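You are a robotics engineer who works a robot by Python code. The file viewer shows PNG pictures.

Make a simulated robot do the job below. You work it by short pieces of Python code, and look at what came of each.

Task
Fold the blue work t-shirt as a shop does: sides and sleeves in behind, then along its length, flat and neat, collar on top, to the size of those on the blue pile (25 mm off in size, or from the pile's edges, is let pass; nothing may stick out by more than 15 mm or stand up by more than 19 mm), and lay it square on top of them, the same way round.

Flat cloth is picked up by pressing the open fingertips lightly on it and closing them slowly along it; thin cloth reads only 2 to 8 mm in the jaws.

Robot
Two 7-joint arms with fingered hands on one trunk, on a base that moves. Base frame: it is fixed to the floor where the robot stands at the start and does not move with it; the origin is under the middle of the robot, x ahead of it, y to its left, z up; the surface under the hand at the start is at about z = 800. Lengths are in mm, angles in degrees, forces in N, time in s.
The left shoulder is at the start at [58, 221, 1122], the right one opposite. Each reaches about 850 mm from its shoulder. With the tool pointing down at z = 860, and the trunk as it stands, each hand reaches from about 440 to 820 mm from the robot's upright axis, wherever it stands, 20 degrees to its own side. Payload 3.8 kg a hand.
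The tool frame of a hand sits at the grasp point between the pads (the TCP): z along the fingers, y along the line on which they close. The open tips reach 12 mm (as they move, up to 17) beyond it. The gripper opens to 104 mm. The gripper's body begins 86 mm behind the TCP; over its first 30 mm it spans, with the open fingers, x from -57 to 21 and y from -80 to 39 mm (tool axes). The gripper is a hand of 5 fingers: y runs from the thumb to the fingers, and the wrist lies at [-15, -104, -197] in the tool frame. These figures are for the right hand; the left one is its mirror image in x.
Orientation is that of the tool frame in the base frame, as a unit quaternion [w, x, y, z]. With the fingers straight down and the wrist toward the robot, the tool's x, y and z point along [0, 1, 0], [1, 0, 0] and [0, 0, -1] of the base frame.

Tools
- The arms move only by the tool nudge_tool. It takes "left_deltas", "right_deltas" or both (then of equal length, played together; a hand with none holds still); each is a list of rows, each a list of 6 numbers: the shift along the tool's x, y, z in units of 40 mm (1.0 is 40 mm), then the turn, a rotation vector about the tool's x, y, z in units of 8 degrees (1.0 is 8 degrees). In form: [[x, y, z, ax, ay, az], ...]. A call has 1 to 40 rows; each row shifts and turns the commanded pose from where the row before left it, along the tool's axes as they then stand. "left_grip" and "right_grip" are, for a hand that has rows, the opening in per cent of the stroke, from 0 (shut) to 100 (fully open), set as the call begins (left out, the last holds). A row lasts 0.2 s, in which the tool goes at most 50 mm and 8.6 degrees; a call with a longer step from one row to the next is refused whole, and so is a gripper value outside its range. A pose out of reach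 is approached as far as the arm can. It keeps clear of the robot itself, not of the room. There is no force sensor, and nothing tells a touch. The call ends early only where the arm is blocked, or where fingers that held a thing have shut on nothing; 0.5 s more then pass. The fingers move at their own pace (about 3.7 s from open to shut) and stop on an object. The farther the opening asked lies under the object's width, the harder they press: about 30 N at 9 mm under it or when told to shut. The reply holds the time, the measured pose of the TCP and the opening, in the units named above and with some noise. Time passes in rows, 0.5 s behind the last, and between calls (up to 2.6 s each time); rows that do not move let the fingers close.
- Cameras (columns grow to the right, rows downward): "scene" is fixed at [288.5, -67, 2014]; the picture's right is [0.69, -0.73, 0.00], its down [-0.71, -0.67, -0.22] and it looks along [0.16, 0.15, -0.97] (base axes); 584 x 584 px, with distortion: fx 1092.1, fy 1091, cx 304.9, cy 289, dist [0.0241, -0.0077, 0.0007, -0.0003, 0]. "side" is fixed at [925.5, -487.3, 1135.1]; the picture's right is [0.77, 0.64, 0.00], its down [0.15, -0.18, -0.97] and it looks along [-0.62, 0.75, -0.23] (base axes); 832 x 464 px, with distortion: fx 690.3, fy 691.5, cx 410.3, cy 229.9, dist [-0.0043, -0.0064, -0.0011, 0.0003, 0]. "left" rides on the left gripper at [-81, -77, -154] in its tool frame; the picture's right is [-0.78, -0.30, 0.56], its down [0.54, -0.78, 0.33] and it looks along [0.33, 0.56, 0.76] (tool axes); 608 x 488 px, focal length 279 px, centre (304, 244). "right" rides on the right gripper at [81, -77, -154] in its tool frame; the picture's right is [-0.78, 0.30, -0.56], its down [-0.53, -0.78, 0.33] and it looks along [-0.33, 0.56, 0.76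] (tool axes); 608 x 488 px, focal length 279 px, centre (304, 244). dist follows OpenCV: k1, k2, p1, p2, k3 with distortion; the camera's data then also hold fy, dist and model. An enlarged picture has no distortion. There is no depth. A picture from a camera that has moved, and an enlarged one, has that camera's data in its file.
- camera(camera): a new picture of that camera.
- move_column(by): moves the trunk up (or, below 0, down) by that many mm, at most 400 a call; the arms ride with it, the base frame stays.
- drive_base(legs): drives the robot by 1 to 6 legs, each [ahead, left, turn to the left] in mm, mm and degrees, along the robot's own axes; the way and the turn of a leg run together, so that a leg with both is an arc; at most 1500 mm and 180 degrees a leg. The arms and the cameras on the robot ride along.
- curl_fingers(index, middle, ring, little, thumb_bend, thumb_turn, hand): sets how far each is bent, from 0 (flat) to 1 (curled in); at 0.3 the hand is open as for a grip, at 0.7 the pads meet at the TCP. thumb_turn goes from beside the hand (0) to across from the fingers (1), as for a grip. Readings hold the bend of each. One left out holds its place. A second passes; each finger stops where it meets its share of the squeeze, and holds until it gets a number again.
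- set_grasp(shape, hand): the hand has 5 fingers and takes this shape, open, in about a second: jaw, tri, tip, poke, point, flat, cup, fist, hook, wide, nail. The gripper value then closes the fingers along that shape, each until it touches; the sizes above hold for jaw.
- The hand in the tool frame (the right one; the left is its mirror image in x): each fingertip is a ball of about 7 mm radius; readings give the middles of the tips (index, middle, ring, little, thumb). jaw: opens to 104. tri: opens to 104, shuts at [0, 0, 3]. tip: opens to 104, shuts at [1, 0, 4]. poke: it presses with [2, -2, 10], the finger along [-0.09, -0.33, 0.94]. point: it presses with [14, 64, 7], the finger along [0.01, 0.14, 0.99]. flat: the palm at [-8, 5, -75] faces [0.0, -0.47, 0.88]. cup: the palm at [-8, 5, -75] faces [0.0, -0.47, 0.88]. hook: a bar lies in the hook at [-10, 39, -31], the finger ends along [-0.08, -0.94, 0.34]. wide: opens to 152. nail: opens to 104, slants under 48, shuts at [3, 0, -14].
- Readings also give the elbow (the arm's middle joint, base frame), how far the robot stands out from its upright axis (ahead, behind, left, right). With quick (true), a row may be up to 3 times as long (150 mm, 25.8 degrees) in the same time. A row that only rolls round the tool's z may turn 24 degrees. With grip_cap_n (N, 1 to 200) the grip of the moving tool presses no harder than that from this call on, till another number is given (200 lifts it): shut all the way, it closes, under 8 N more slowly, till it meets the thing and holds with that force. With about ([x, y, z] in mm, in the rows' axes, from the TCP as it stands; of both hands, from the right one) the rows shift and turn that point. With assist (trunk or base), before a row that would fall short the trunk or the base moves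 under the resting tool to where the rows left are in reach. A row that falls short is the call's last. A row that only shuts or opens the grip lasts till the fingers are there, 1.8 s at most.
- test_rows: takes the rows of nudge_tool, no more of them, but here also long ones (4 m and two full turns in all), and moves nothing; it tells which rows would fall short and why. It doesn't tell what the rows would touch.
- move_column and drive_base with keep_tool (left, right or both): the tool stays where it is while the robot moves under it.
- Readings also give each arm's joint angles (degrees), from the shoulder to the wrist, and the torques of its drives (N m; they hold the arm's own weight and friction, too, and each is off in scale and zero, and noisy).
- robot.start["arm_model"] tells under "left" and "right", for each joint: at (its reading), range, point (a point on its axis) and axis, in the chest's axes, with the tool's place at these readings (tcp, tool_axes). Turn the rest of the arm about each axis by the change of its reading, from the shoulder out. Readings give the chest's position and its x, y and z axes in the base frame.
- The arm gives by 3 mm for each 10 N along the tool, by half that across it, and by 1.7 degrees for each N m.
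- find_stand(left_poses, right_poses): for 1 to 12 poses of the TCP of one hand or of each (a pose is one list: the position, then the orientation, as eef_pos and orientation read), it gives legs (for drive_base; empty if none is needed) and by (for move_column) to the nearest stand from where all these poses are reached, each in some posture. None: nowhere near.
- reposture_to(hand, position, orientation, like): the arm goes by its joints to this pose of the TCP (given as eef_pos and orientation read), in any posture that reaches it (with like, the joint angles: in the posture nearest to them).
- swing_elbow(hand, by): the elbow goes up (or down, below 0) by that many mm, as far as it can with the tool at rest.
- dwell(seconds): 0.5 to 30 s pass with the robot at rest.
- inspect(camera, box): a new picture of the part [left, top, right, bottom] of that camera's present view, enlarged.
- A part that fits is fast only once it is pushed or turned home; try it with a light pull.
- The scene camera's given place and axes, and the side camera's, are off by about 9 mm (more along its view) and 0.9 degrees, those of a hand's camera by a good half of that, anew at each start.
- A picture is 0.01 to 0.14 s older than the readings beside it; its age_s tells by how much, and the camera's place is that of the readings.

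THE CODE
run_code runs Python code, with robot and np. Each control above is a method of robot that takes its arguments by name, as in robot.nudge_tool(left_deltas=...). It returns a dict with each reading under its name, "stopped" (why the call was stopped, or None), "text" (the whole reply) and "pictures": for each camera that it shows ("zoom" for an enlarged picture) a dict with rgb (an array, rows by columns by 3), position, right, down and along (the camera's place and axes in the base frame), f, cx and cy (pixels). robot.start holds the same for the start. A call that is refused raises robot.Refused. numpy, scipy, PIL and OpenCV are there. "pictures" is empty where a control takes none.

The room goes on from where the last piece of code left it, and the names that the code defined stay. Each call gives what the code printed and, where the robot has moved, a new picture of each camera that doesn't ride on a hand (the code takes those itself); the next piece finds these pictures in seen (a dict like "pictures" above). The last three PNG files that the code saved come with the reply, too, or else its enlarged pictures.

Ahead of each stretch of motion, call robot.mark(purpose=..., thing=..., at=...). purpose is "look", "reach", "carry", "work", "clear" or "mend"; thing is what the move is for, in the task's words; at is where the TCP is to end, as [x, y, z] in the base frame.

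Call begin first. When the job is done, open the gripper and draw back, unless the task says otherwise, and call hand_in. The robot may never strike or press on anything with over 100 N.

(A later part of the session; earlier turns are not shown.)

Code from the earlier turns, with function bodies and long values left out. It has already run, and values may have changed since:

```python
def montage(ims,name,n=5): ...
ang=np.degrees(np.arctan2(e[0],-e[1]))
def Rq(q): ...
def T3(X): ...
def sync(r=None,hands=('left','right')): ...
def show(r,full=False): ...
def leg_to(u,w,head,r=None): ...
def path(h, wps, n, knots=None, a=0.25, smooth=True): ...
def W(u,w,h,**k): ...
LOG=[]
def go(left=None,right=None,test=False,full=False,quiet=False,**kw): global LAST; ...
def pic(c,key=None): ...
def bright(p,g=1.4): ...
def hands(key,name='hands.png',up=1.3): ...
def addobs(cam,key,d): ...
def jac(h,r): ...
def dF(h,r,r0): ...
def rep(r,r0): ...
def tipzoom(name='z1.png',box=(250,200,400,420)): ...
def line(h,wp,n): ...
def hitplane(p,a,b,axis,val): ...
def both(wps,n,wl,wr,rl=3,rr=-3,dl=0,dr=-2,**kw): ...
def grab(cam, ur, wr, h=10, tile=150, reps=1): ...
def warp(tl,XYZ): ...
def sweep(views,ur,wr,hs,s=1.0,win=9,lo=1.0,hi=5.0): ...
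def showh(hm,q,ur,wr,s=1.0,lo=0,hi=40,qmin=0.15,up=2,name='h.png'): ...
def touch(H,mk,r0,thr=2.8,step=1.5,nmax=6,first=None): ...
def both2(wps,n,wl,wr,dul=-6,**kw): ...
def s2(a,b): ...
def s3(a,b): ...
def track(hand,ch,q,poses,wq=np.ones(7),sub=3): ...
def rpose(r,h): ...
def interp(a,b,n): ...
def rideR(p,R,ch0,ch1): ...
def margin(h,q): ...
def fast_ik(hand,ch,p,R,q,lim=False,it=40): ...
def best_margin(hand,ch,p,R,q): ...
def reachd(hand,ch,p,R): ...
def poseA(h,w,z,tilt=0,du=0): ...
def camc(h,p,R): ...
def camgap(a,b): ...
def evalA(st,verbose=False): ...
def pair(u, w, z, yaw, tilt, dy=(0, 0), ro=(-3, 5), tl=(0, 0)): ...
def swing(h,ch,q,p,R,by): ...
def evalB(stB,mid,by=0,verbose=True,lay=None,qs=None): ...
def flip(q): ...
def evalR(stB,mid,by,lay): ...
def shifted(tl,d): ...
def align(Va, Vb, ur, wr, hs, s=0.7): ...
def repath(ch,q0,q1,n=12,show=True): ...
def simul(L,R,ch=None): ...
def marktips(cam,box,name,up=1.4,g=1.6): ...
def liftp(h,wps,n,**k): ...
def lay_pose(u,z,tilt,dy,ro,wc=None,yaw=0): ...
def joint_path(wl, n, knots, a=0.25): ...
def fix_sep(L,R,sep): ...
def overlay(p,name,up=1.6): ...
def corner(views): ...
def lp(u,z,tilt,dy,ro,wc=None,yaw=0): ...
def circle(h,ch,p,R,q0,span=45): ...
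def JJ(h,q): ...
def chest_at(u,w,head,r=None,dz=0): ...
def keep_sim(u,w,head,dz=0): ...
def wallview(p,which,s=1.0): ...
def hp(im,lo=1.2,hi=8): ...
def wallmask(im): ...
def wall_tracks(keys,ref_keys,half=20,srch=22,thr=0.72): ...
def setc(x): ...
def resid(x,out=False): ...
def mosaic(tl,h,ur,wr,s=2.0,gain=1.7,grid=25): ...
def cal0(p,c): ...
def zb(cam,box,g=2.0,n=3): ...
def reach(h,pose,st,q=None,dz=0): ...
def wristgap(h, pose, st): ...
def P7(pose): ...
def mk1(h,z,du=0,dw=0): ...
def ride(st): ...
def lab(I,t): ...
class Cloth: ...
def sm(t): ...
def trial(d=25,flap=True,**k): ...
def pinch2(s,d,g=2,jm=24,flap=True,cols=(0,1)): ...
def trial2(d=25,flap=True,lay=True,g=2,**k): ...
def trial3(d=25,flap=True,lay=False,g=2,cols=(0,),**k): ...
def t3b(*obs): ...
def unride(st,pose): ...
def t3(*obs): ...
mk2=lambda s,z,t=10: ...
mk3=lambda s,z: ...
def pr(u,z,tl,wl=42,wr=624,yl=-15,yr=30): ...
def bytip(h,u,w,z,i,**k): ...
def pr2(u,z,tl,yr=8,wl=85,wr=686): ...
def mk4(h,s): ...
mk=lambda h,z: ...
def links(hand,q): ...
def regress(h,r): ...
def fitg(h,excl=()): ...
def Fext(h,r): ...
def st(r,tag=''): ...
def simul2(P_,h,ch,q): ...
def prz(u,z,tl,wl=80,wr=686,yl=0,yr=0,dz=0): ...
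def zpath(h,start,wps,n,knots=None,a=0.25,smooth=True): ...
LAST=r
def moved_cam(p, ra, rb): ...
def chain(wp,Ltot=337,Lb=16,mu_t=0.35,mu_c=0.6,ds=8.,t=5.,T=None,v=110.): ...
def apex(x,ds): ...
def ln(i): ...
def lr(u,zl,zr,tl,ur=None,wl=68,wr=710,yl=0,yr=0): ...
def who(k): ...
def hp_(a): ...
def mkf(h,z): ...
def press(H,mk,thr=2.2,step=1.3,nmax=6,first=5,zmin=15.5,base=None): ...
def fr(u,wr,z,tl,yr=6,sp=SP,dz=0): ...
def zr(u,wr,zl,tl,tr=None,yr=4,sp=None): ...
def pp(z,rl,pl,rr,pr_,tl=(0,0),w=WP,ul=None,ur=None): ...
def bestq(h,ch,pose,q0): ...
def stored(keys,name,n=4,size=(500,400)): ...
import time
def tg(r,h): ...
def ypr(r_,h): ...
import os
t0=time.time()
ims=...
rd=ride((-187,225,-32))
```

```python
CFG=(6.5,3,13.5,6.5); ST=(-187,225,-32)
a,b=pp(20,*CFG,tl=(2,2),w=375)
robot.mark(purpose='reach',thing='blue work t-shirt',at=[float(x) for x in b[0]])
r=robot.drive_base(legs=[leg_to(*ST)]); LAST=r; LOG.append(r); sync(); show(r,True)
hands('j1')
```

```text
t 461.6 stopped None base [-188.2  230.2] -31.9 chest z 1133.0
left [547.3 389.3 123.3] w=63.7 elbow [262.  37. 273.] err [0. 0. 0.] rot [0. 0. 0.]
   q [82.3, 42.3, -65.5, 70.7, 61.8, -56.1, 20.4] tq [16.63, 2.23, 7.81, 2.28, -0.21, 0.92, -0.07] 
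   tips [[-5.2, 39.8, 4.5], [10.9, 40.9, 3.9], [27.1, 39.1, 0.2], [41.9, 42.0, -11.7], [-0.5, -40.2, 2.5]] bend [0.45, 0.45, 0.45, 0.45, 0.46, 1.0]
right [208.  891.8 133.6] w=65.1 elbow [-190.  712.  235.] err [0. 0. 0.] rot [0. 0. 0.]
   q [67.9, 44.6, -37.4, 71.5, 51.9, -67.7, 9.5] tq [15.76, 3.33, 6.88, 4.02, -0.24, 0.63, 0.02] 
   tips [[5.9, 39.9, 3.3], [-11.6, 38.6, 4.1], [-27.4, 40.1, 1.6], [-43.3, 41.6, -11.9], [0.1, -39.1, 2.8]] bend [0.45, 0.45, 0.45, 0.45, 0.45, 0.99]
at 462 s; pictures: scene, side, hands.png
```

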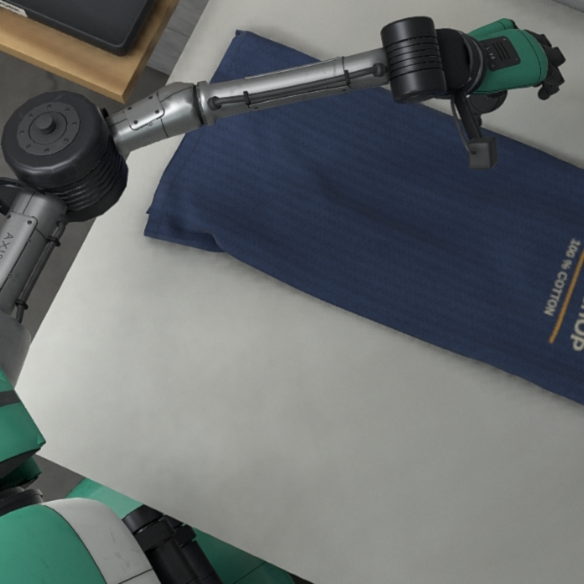

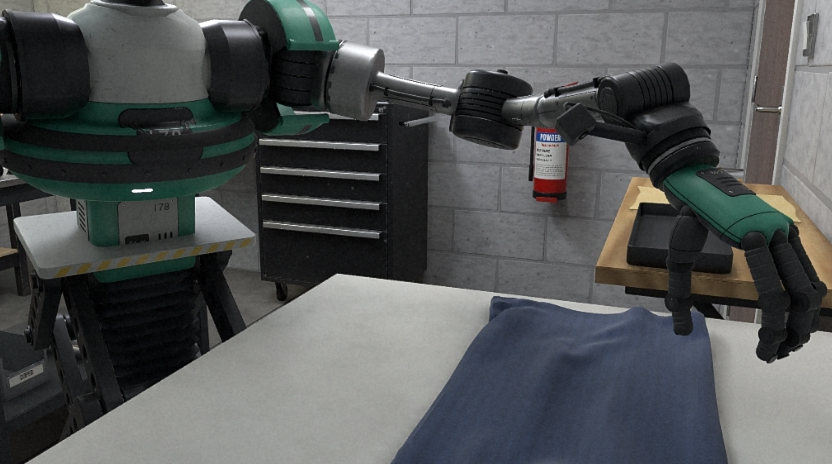

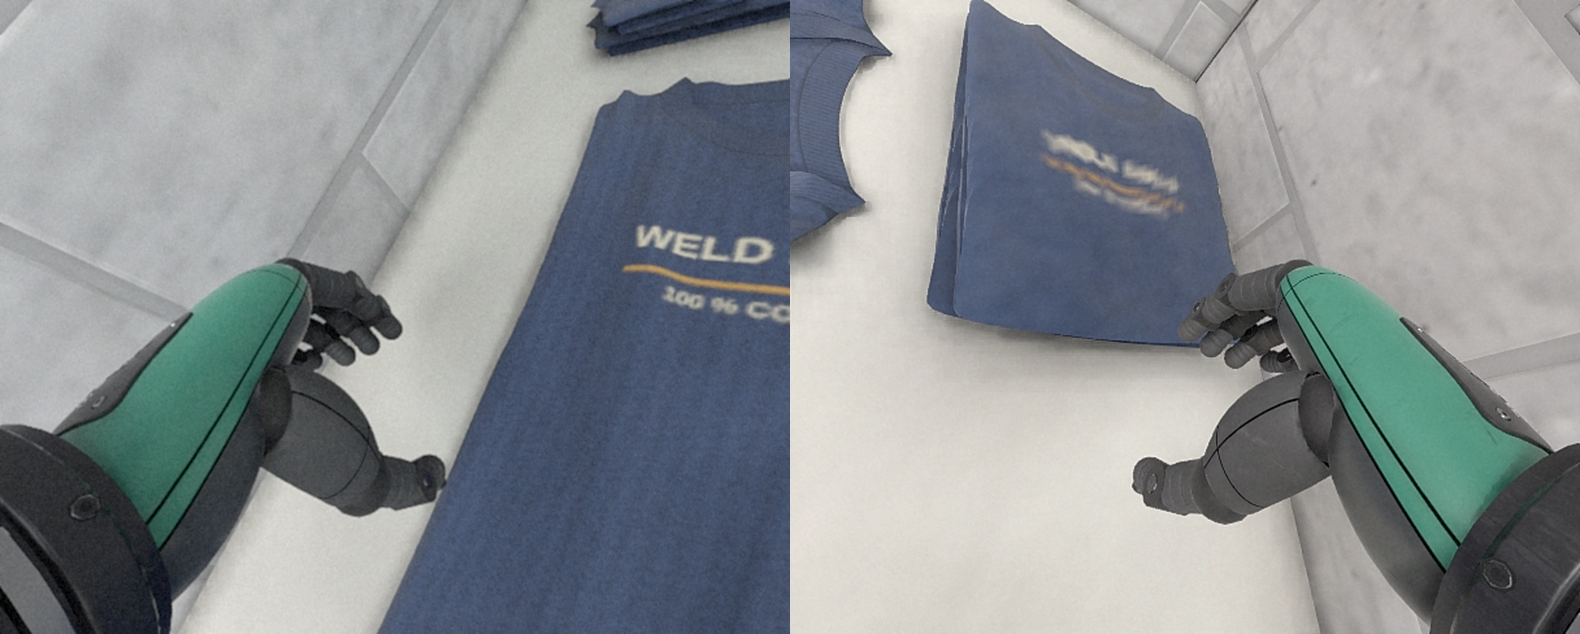

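```python
tl_=grab('right',(240,660),(740,1100),h=35,tile=160,reps=2)
mosaic(tl_,38,(230,670),(720,1110),s=2.2).save('a.png')
tl2=grab('left',(380,640),(250,780),h=8,tile=160,reps=2)
mosaic(tl2,8,(380,640),(250,780),s=2.2).save('b.png')
tl3=grab('right',(280,600),(660,780),h=8,tile=160,reps=2)
mosaic(tl3,8,(260,600),(640,800),s=2.5).save('c.png')
```

```text
at 462 s; pictures: a.png, b.png, c.png
```

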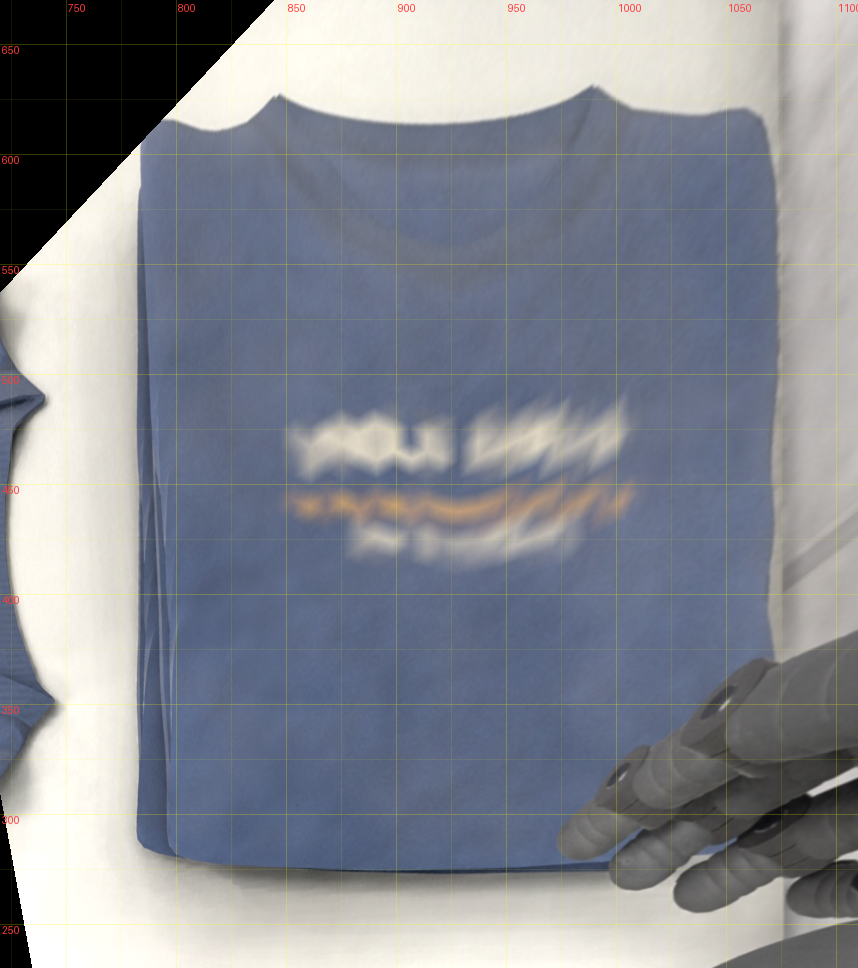

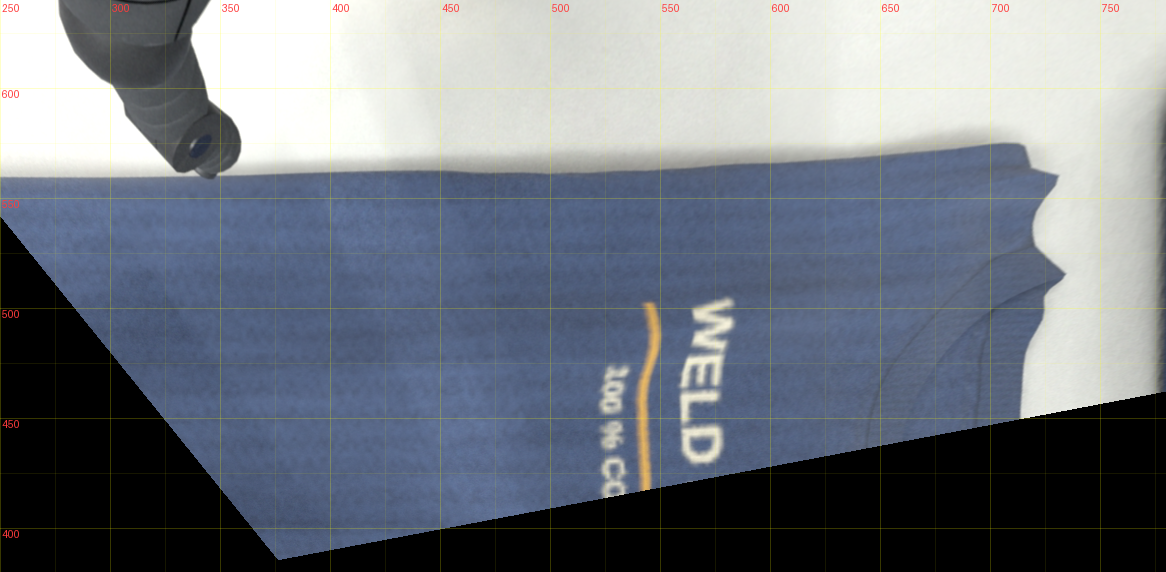

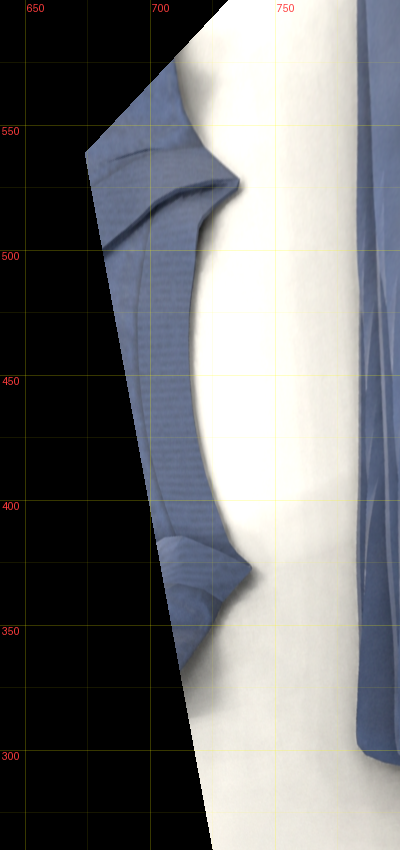

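```python
UL,UR=505,351; WP=373
def PP(z,w=None,tl=(2,2)):
    w=WP if w is None else w
    a,_=pp(z,*CFG,tl=tl,w=w-1); _,b=pp(z,*CFG,tl=tl,w=w+1); return a,b
a,b=PP(55)
N=26
L=path('left',[a],N,a=0.3); R=path('right',[W(300,620,125,yaw=-55,tilt=4,roll=8),b],N,a=0.3)
o=simul(L,R)
print([round(camgap(x,y)) for x,y in zip(L,R)])
for h in o: print(np.array([x[0] for x in o[h]])[::3].round())
go(L,R,test=True)
```

```text
left max err 0.2 min margin 31 end q [ 82.  28. -57.  33.  99. -76. -63.] elbow [258. 108. 263.] max elbow w 108
right max err 69.5 min margin 10 end q [  98.  -13. -104.   63.   59.  -97.  142.] elbow [ 27. 511. 315.] max elbow w 711
[455, 448, 437, 422, 404, 383, 362, 340, 318, 297, 276, 255, 235, 215, 194, 174, 154, 135, 116, 98, 84, 72, 65, 60, 59, 58]
[[ 82.  42. -65.  71.  62. -56.  20.]
 [ 82.  43. -65.  70.  66. -55.  14.]
 [ 80.  43. -64.  68.  73. -55.   3.]
 [ 79.  42. -62.  64.  80. -56. -10.]
 [ 79.  40. -60.  60.  87. -59. -23.]
 [ 78.  38. -59.  54.  92. -63. -35.]
 [ 79.  35. -58.  47.  96. -68. -47.]
 [ 80.  31. -57.  39.  98. -73. -57.]
 [ 81.  28. -57.  34.  99. -76. -63.]]
[[  68.   45.  -38.   72.   51.  -68.   10.]
 [  66.   44.  -39.   79.   47.  -70.   21.]
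 [  65.   40.  -41.   88.   38.  -76.   38.]
 [  65.   33.  -45.   94.   29.  -85.   55.]
 [  66.   23.  -50.   94.   20.  -93.   68.]
 [  66.   11.  -55.   90.   12. -101.   81.]
 [  73.    2.  -68.   81.   17. -105.  102.]
 [  79.  -10.  -80.   69.   26. -105.  119.]
 [  86.  -13.  -91.   66.   39. -100.  132.]]
every row is in reach
left fingertips at the last pose, as now bent (base frame): [[738.0, 48.0, 849.0], [754.0, 53.0, 847.0], [770.0, 57.0, 849.0], [786.0, 60.0, 859.0], [722.0, 127.0, 846.0]]
right fingertips at the last pose, as now bent (base frame): [[611.0, 4.0, 850.0], [596.0, -3.0, 846.0], [582.0, -11.0, 845.0], [565.0, -20.0, 854.0], [571.0, 73.0, 847.0]]
at 462 s; pictures: scene, side
```

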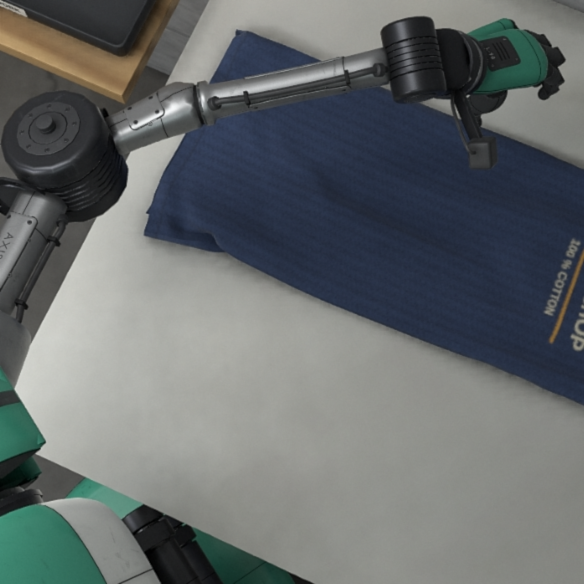

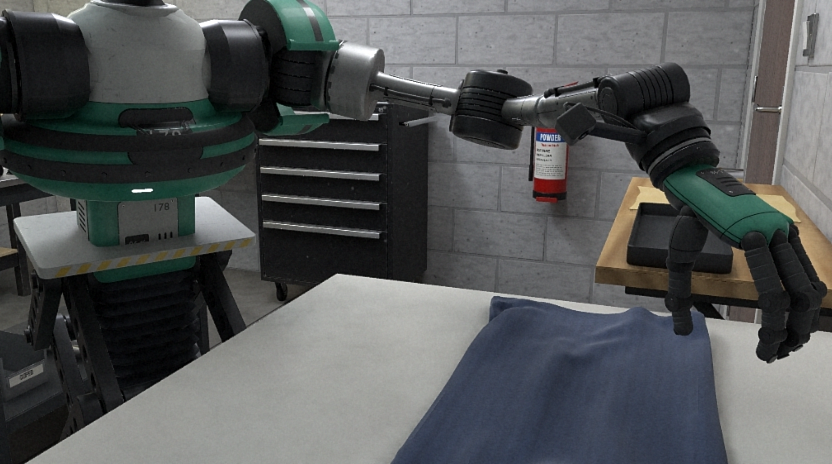

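```python
print([round(x[1],1) for x in o['right']])
robot.mark(purpose='reach',thing='blue work t-shirt',at=[float(x) for x in PP(20)[1][0]])
r=go(L,R,left_grip=76,right_grip=76,full=True)
st(r); hands('j2')
tl2=grab('left',(440,640),(250,780),h=8,tile=160,reps=1)
tl3=grab('right',(240,420),(250,780),h=8,tile=160,reps=1)
I1=mosaic(tl2,8,(430,640),(250,780),s=2.4); I2=mosaic(tl3,8,(230,440),(250,780),s=2.4); montage([I1,I2],'a.png',1)
```

```text
[np.float64(0.0), np.float64(0.1), np.float64(0.2), np.float64(0.0), np.float64(0.1), np.float64(0.2), np.float64(0.2), np.float64(0.3), np.float64(0.3), np.float64(0.3), np.float64(0.2), np.float64(0.2), np.float64(0.2), np.float64(0.3), np.float64(0.3), np.float64(0.3), np.float64(0.0), np.float64(0.0), np.float64(0.0), np.float64(0.0), np.float64(0.0), np.float64(0.1), np.float64(0.0), np.float64(7.6), np.float64(12.4), np.float64(69.5)]
t 467.3 stopped None base [-188.2  230.3] -31.9 chest z 1133.3
left [505.6 372.1  55.8] w=76.7 elbow [258. 106. 261.] err [0.6 0.1 0.8] rot [-0.4  0.2 -0.2]
   q [80.9, 28.1, -55.5, 33.9, 97.6, -76.1, -62.8] tq [17.75, 1.45, 4.6, 3.78, 0.68, 0.35, -0.04] 
   tips [[-6.1, 46.9, 3.4], [10.7, 45.4, 3.8], [26.7, 46.9, 0.4], [41.9, 45.8, -13.6], [-0.8, -46.0, 2.3]] bend [0.4, 0.4, 0.4, 0.41, 0.41, 0.99]
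right [350.9 374.   55.4] w=79.8 elbow [ 20. 474. 242.] err [-0.1  0.   0.4] rot [ 0.  -0.2  0. ]
   q [79.1, -18.4, -81.9, 58.2, 26.6, -104.3, 125.0] tq [13.28, -2.85, 5.95, 2.95, -0.69, -0.13, -0.03] 
   tips [[5.9, 45.1, 3.8], [-11.5, 46.7, 4.4], [-26.5, 46.1, 0.4], [-42.7, 48.1, -14.8], [0.2, -48.1, 2.8]] bend [0.4, 0.4, 0.4, 0.39, 0.4, 0.99]
 t 467.3 stop None | l [505.6 372.1  55.8] err [1. 0. 1.] F [-0.4 -1.   0.4] w 76.7 | r [350.9 374.   55.4] err [-0.  0.  0.] F [ 0.1  0.1 -0.8] w 79.8
at 467 s; pictures: scene, side, hands.png, a.png
```

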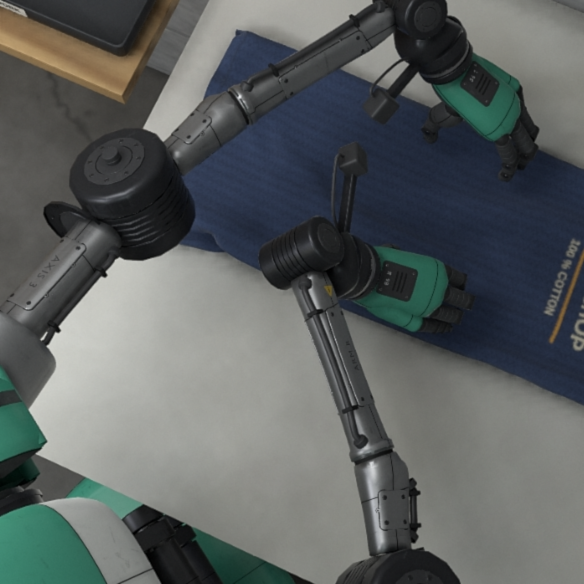

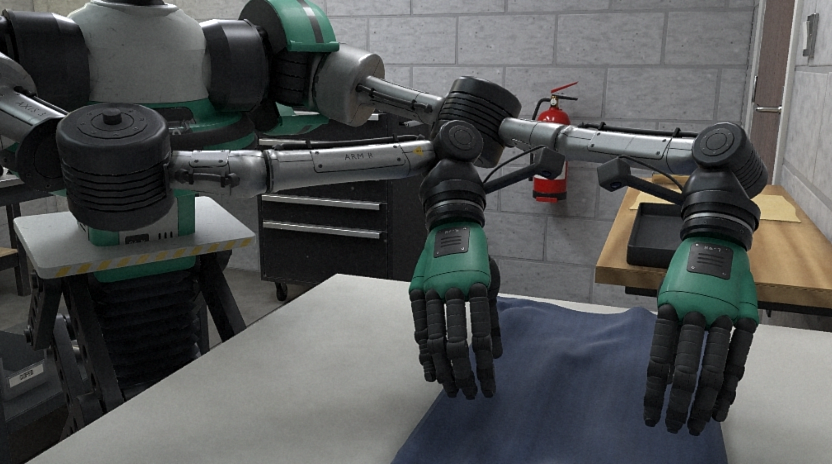

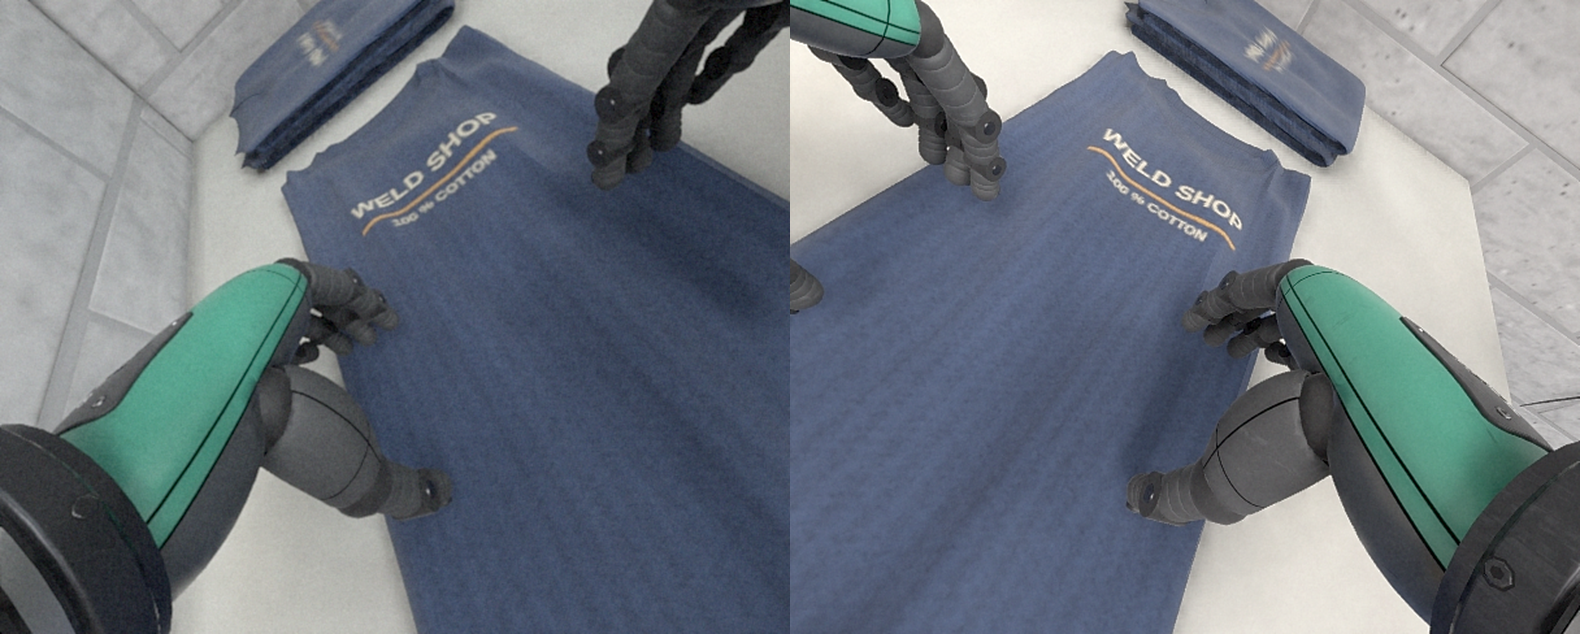

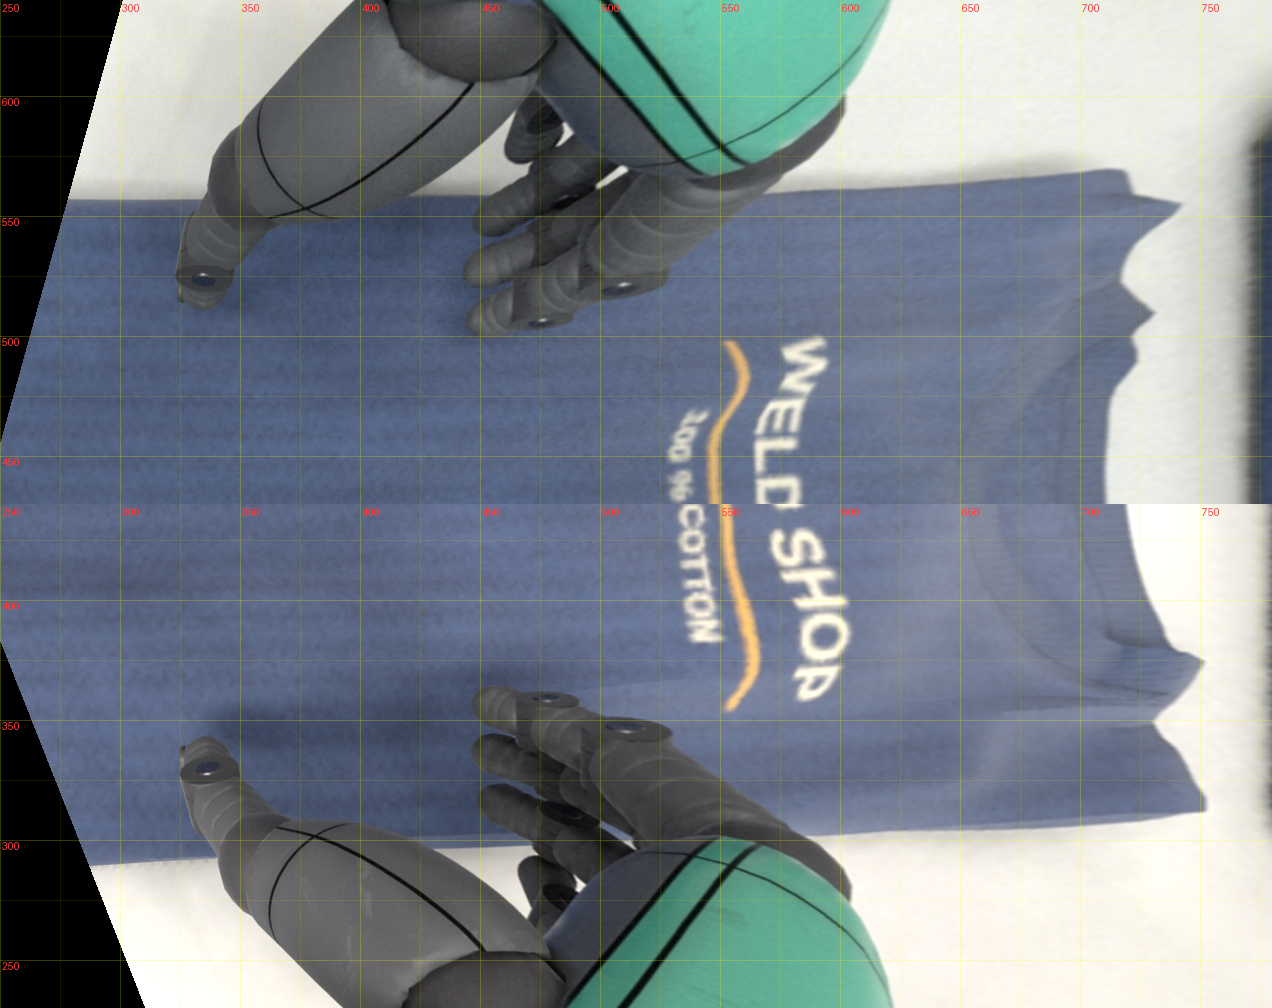

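```python
UL,UR=503,349
base={h:Fext(h,LAST)[2] for h in ('left','right')}
def mk(h,z): return PP(z)[0 if h=='left' else 1]
H={'left':23.5,'right':24.0}
r=press(H,mk,thr=2.4,step=1.2,nmax=5,first=6,zmin=17,base=base)
print(H,base); show(r,True); hands('j3')
```

```text
0 | left cmd 23.5 [503.  372.5  23.8] F [-0.5  0.  -0.9] w 76.7 | right cmd 24.0 [349.  373.9  24.2] F [ 0.   0.2 -0.5] w 79.8
1 | left cmd 22.3 [503.2 372.   22.2] F [-0.2 -0.3  0. ] w 76.7 | right cmd 22.8 [348.6 374.4  23.2] F [ 0.1  0.1 -0.4] w 79.8
2 | left cmd 21.1 [503.5 371.8  21.6] F [-0.6 -0.2 -0.2] w 76.7 | right cmd 21.6 [349.3 373.8  21.8] F [ 0.1  0.5 -0.7] w 79.8
3 | left cmd 19.9 [502.6 372.3  21.2] F [0.4 0.5 1.3] w 81.8 | right cmd 20.4 [348.6 374.1  21.2] F [ 0.4 -0.1  1. ] w 79.8
4 | left cmd 18.7 [503.  371.3  20.7] F [-0.3 -1.3  3.9] w 73.9 | right cmd 19.2 [348.4 373.9  20.7] F [1.2 0.2 0.8] w 79.8
{'left': 18.700000000000003, 'right': 19.200000000000003} {'left': np.float64(0.4), 'right': np.float64(-0.8)}
t 471.7 stopped None base [-188.3  230.2] -31.8 chest z 1133.2
left [503.  371.3  20.7] w=73.9 elbow [253. 118. 252.] err [ 0.  -0.7  2. ] rot [0.2 0.2 0.2]
   q [79.1, 25.4, -55.3, 28.7, 97.5, -74.3, -67.4] tq [16.05, 1.01, 3.08, 3.07, 0.41, 0.26, -0.12] 
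   tips [[-5.3, 38.6, 4.4], [11.7, 43.6, 3.8], [26.3, 39.8, 0.1], [41.9, 40.3, -12.3], [0.9, -40.8, 3.6]] bend [0.45, 0.43, 0.46, 0.46, 0.41, 0.99]
right [348.4 373.9  20.7] w=79.8 elbow [ 20. 474. 243.] err [-0.6 -0.1  1.5] rot [ 0.1 -0.   0.1]
   q [80.3, -18.3, -90.0, 56.2, 33.1, -99.3, 129.8] tq [12.26, -2.63, 5.32, 2.15, -0.37, -0.32, -0.06] 
   tips [[5.9, 45.1, 3.8], [-11.5, 46.7, 4.4], [-28.1, 47.8, 0.9], [-42.7, 48.1, -14.8], [-0.4, -46.8, 3.0]] bend [0.4, 0.39, 0.4, 0.39, 0.4, 0.98]
at 472 s; pictures: scene, side, hands.png
```

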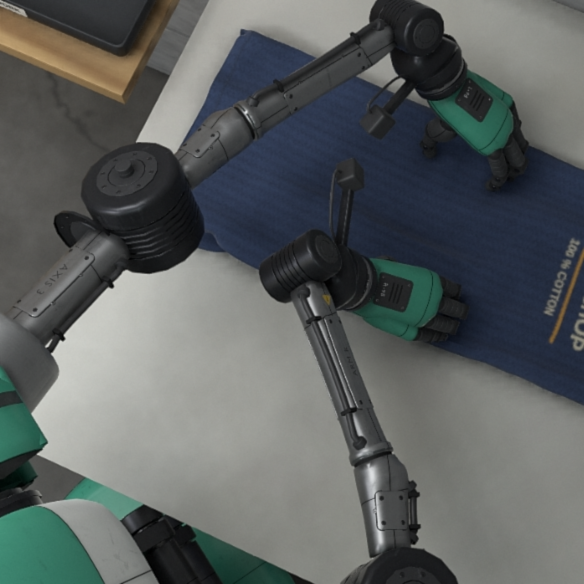

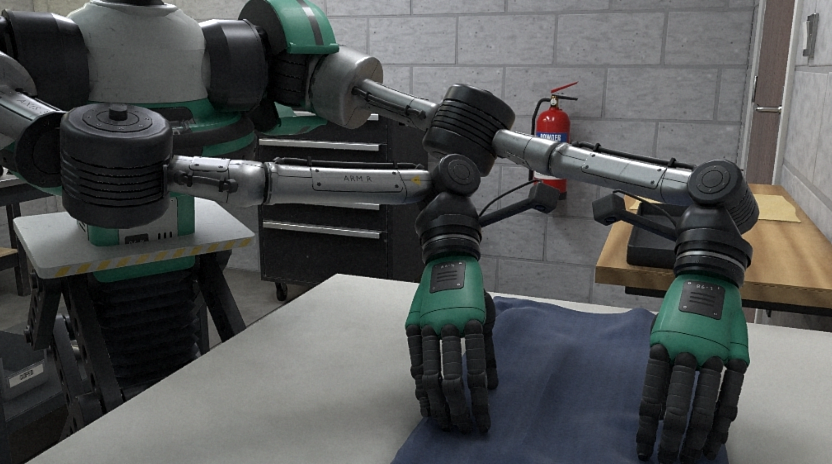

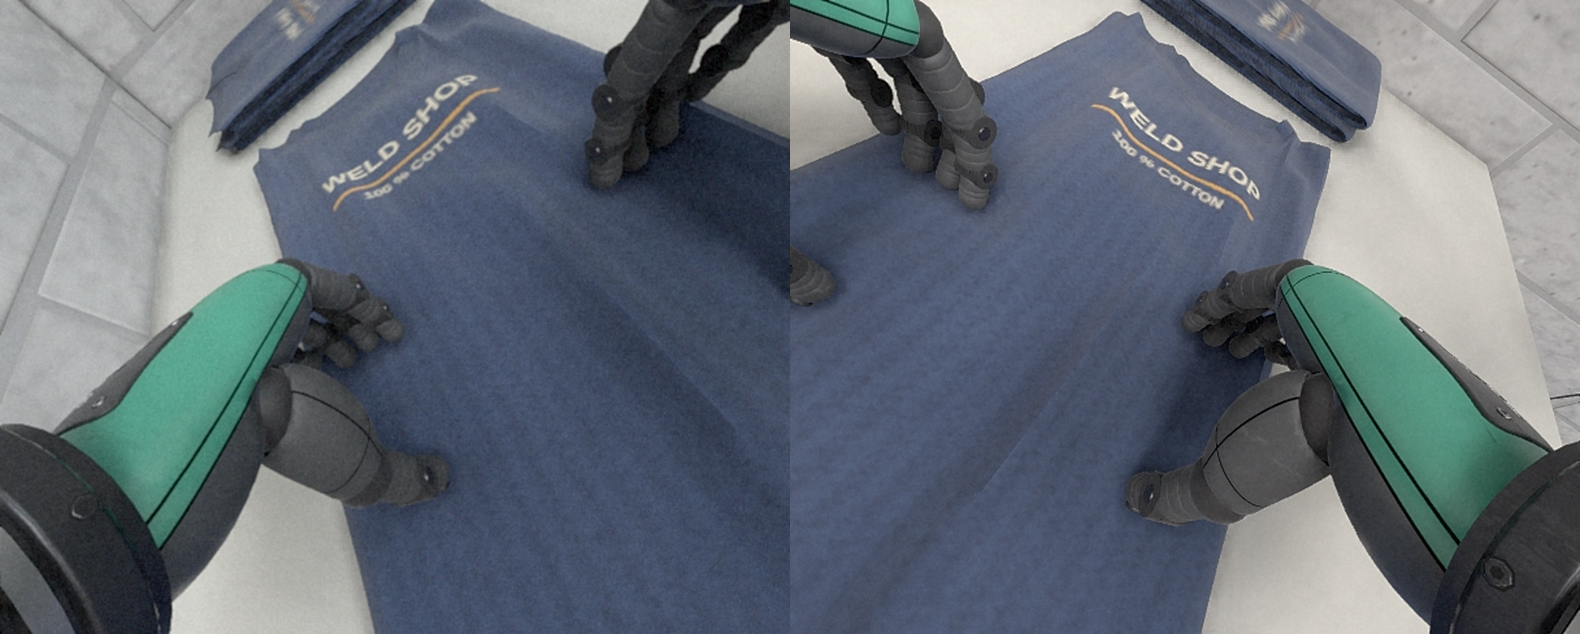

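```python
robot.mark(purpose='work',thing='blue work t-shirt',at=[float(x) for x in PP(20,WP+8)[1][0]])
H['right']=18.2; H['left']=18.9
n=17
L=[PP(H['left'],WP+8*min(1,i/12))[0] for i in range(n)]; R=[PP(H['right'],WP+8*min(1,i/12))[1] for i in range(n)]
r=go(L,R,left_grip=0,right_grip=0,full=True); st(r); print(tg(r,'left'),tg(r,'right'))
hands('j4'); pic('side','j4'); pic('scene','j4')
z=robot.inspect(camera='side',box=[380,300,760,464])['pictures']['zoom']; bright(z,1.8).save('a.png')
z=robot.inspect(camera='scene',box=[300,100,584,384])['pictures']['zoom']; bright(z,1.8).save('b.png')
```

```text
t 475.9 stopped None base [-188.3  230.4] -31.9 chest z 1133.2
left [501.8 380.3  22.1] w=1.0 elbow [251. 129. 255.] err [-1.2  0.3  3.2] rot [-0.2  0.2  0.4]
   q [80.0, 23.6, -55.2, 26.2, 97.3, -74.2, -68.1] tq [15.57, 1.09, 2.67, 3.2, 0.25, 0.19, -0.08] 
   tips [[-5.6, 11.8, 5.5], [10.4, 9.1, 4.6], [28.4, 1.8, 0.7], [43.1, 2.8, -12.2], [-4.5, -2.6, -0.3]] bend [0.63, 0.68, 0.71, 0.72, 0.69, 1.0]
right [348.3 383.4  21.9] w=0.0 elbow [ 19. 482. 243.] err [-0.7  1.4  3.7] rot [-0.2 -0.1 -0.1]
   q [80.5, -17.0, -89.8, 57.1, 33.0, -99.3, 129.2] tq [9.53, -3.46, 4.43, 1.37, 0.14, 0.09, -0.08] 
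   tips [[5.7, 0.5, 4.1], [-10.5, 1.5, 2.8], [-26.9, 0.1, 1.5], [-43.5, 2.0, -11.9], [1.1, -19.2, 4.2]] bend [0.7, 0.71, 0.71, 0.72, 0.63, 1.0]
 t 475.9 stop None | l [501.8 380.3  22.1] err [-1.  0.  3.] F [-0.1 -1.   4.6] w 1.0 | r [348.3 383.4  21.9] err [-1.  1.  4.] F [-0.2  0.9  6.4] w 0.0
([15.6, 19.6, 33.2], 14.4, 11.7) ([20.2, 23.8, 34.1], 19.7, 20.7)
at 477 s; pictures: scene, side, hands.png, a.png, b.png
```

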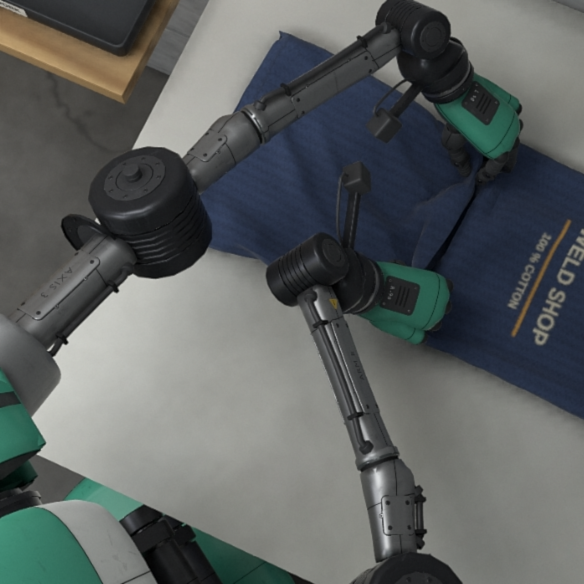

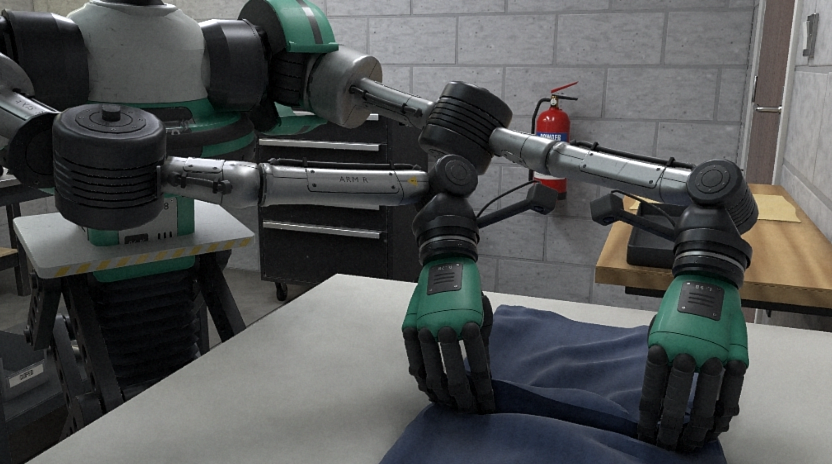

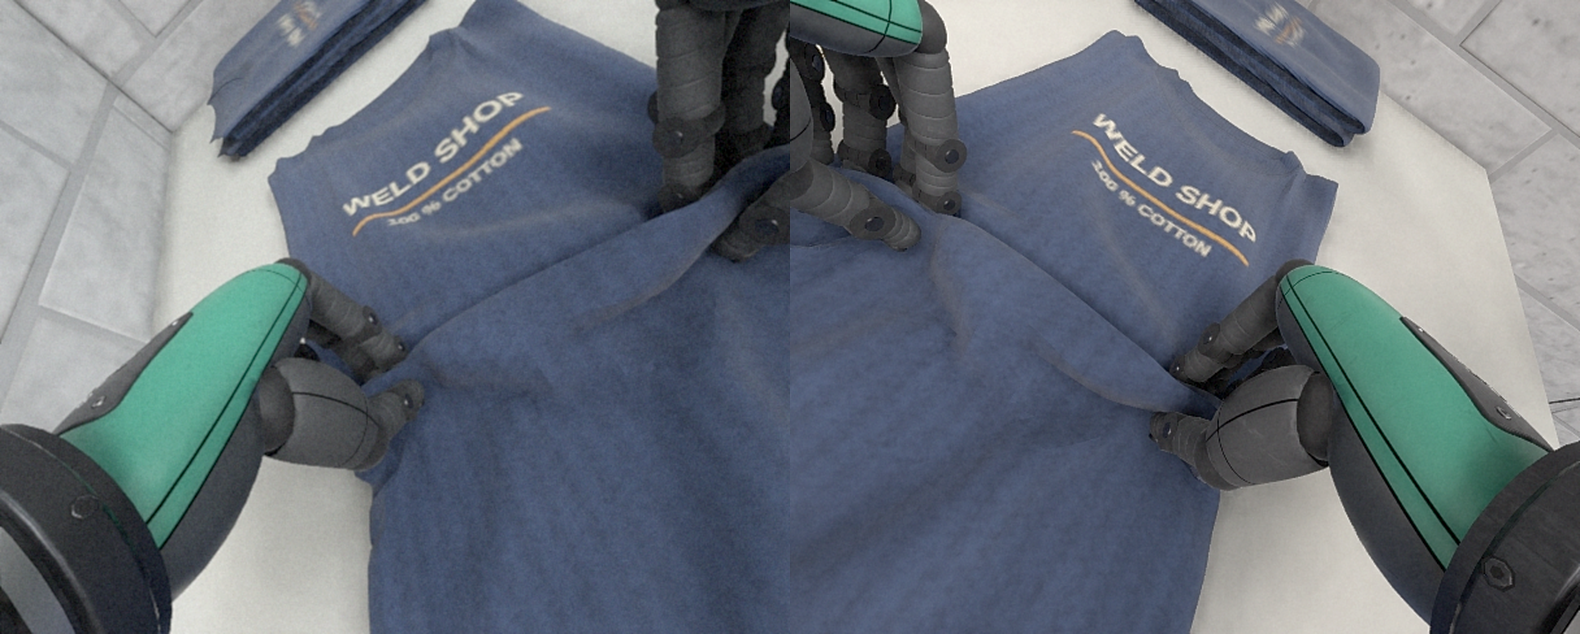

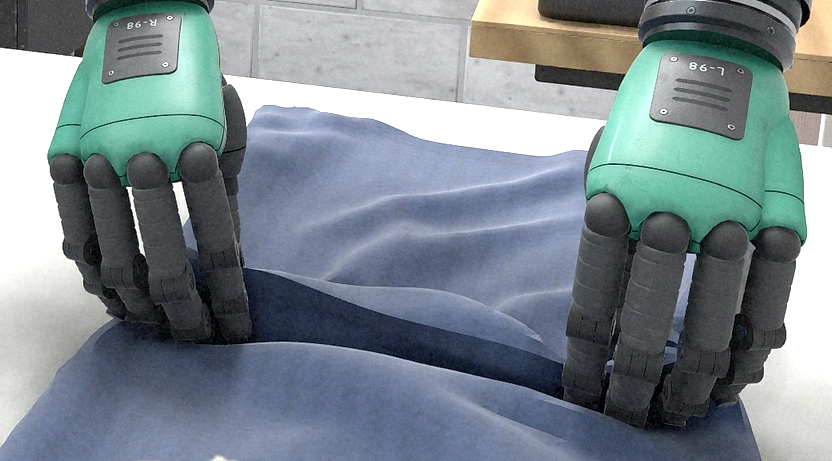

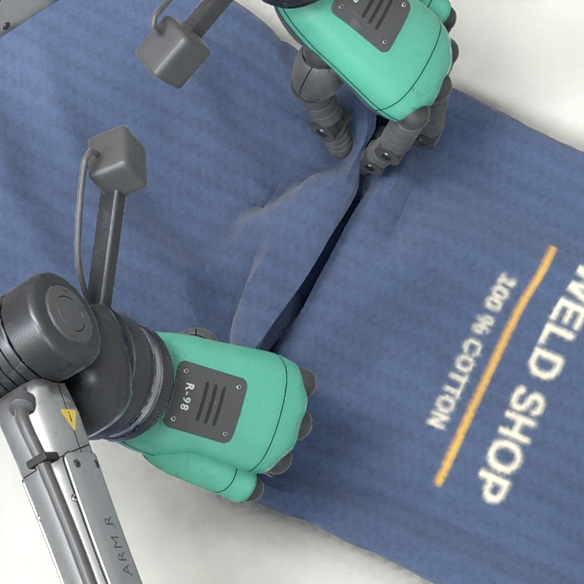

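```python
_,I1=zb('left',[230,230,400,400],g=2.2); _,I2=zb('right',[0,90,170,260],g=2.0)
_,I3=zb('right',[240,230,410,400],g=2.0); _,I4=zb('left',[470,70,608,230],g=2.2)
montage([I1,I2,I3,I4],'a.png',2)
_,I1=zb('scene',[420,90,550,220],g=2.2); _,I2=zb('side',[600,370,770,464],g=2.4)
_,I3=zb('scene',[340,230,480,370],g=2.2); _,I4=zb('side',[390,350,560,445],g=2.4)
montage([I1,I2,I3,I4],'b.png',2)
```

```text
at 477 s; pictures: a.png, b.png
```

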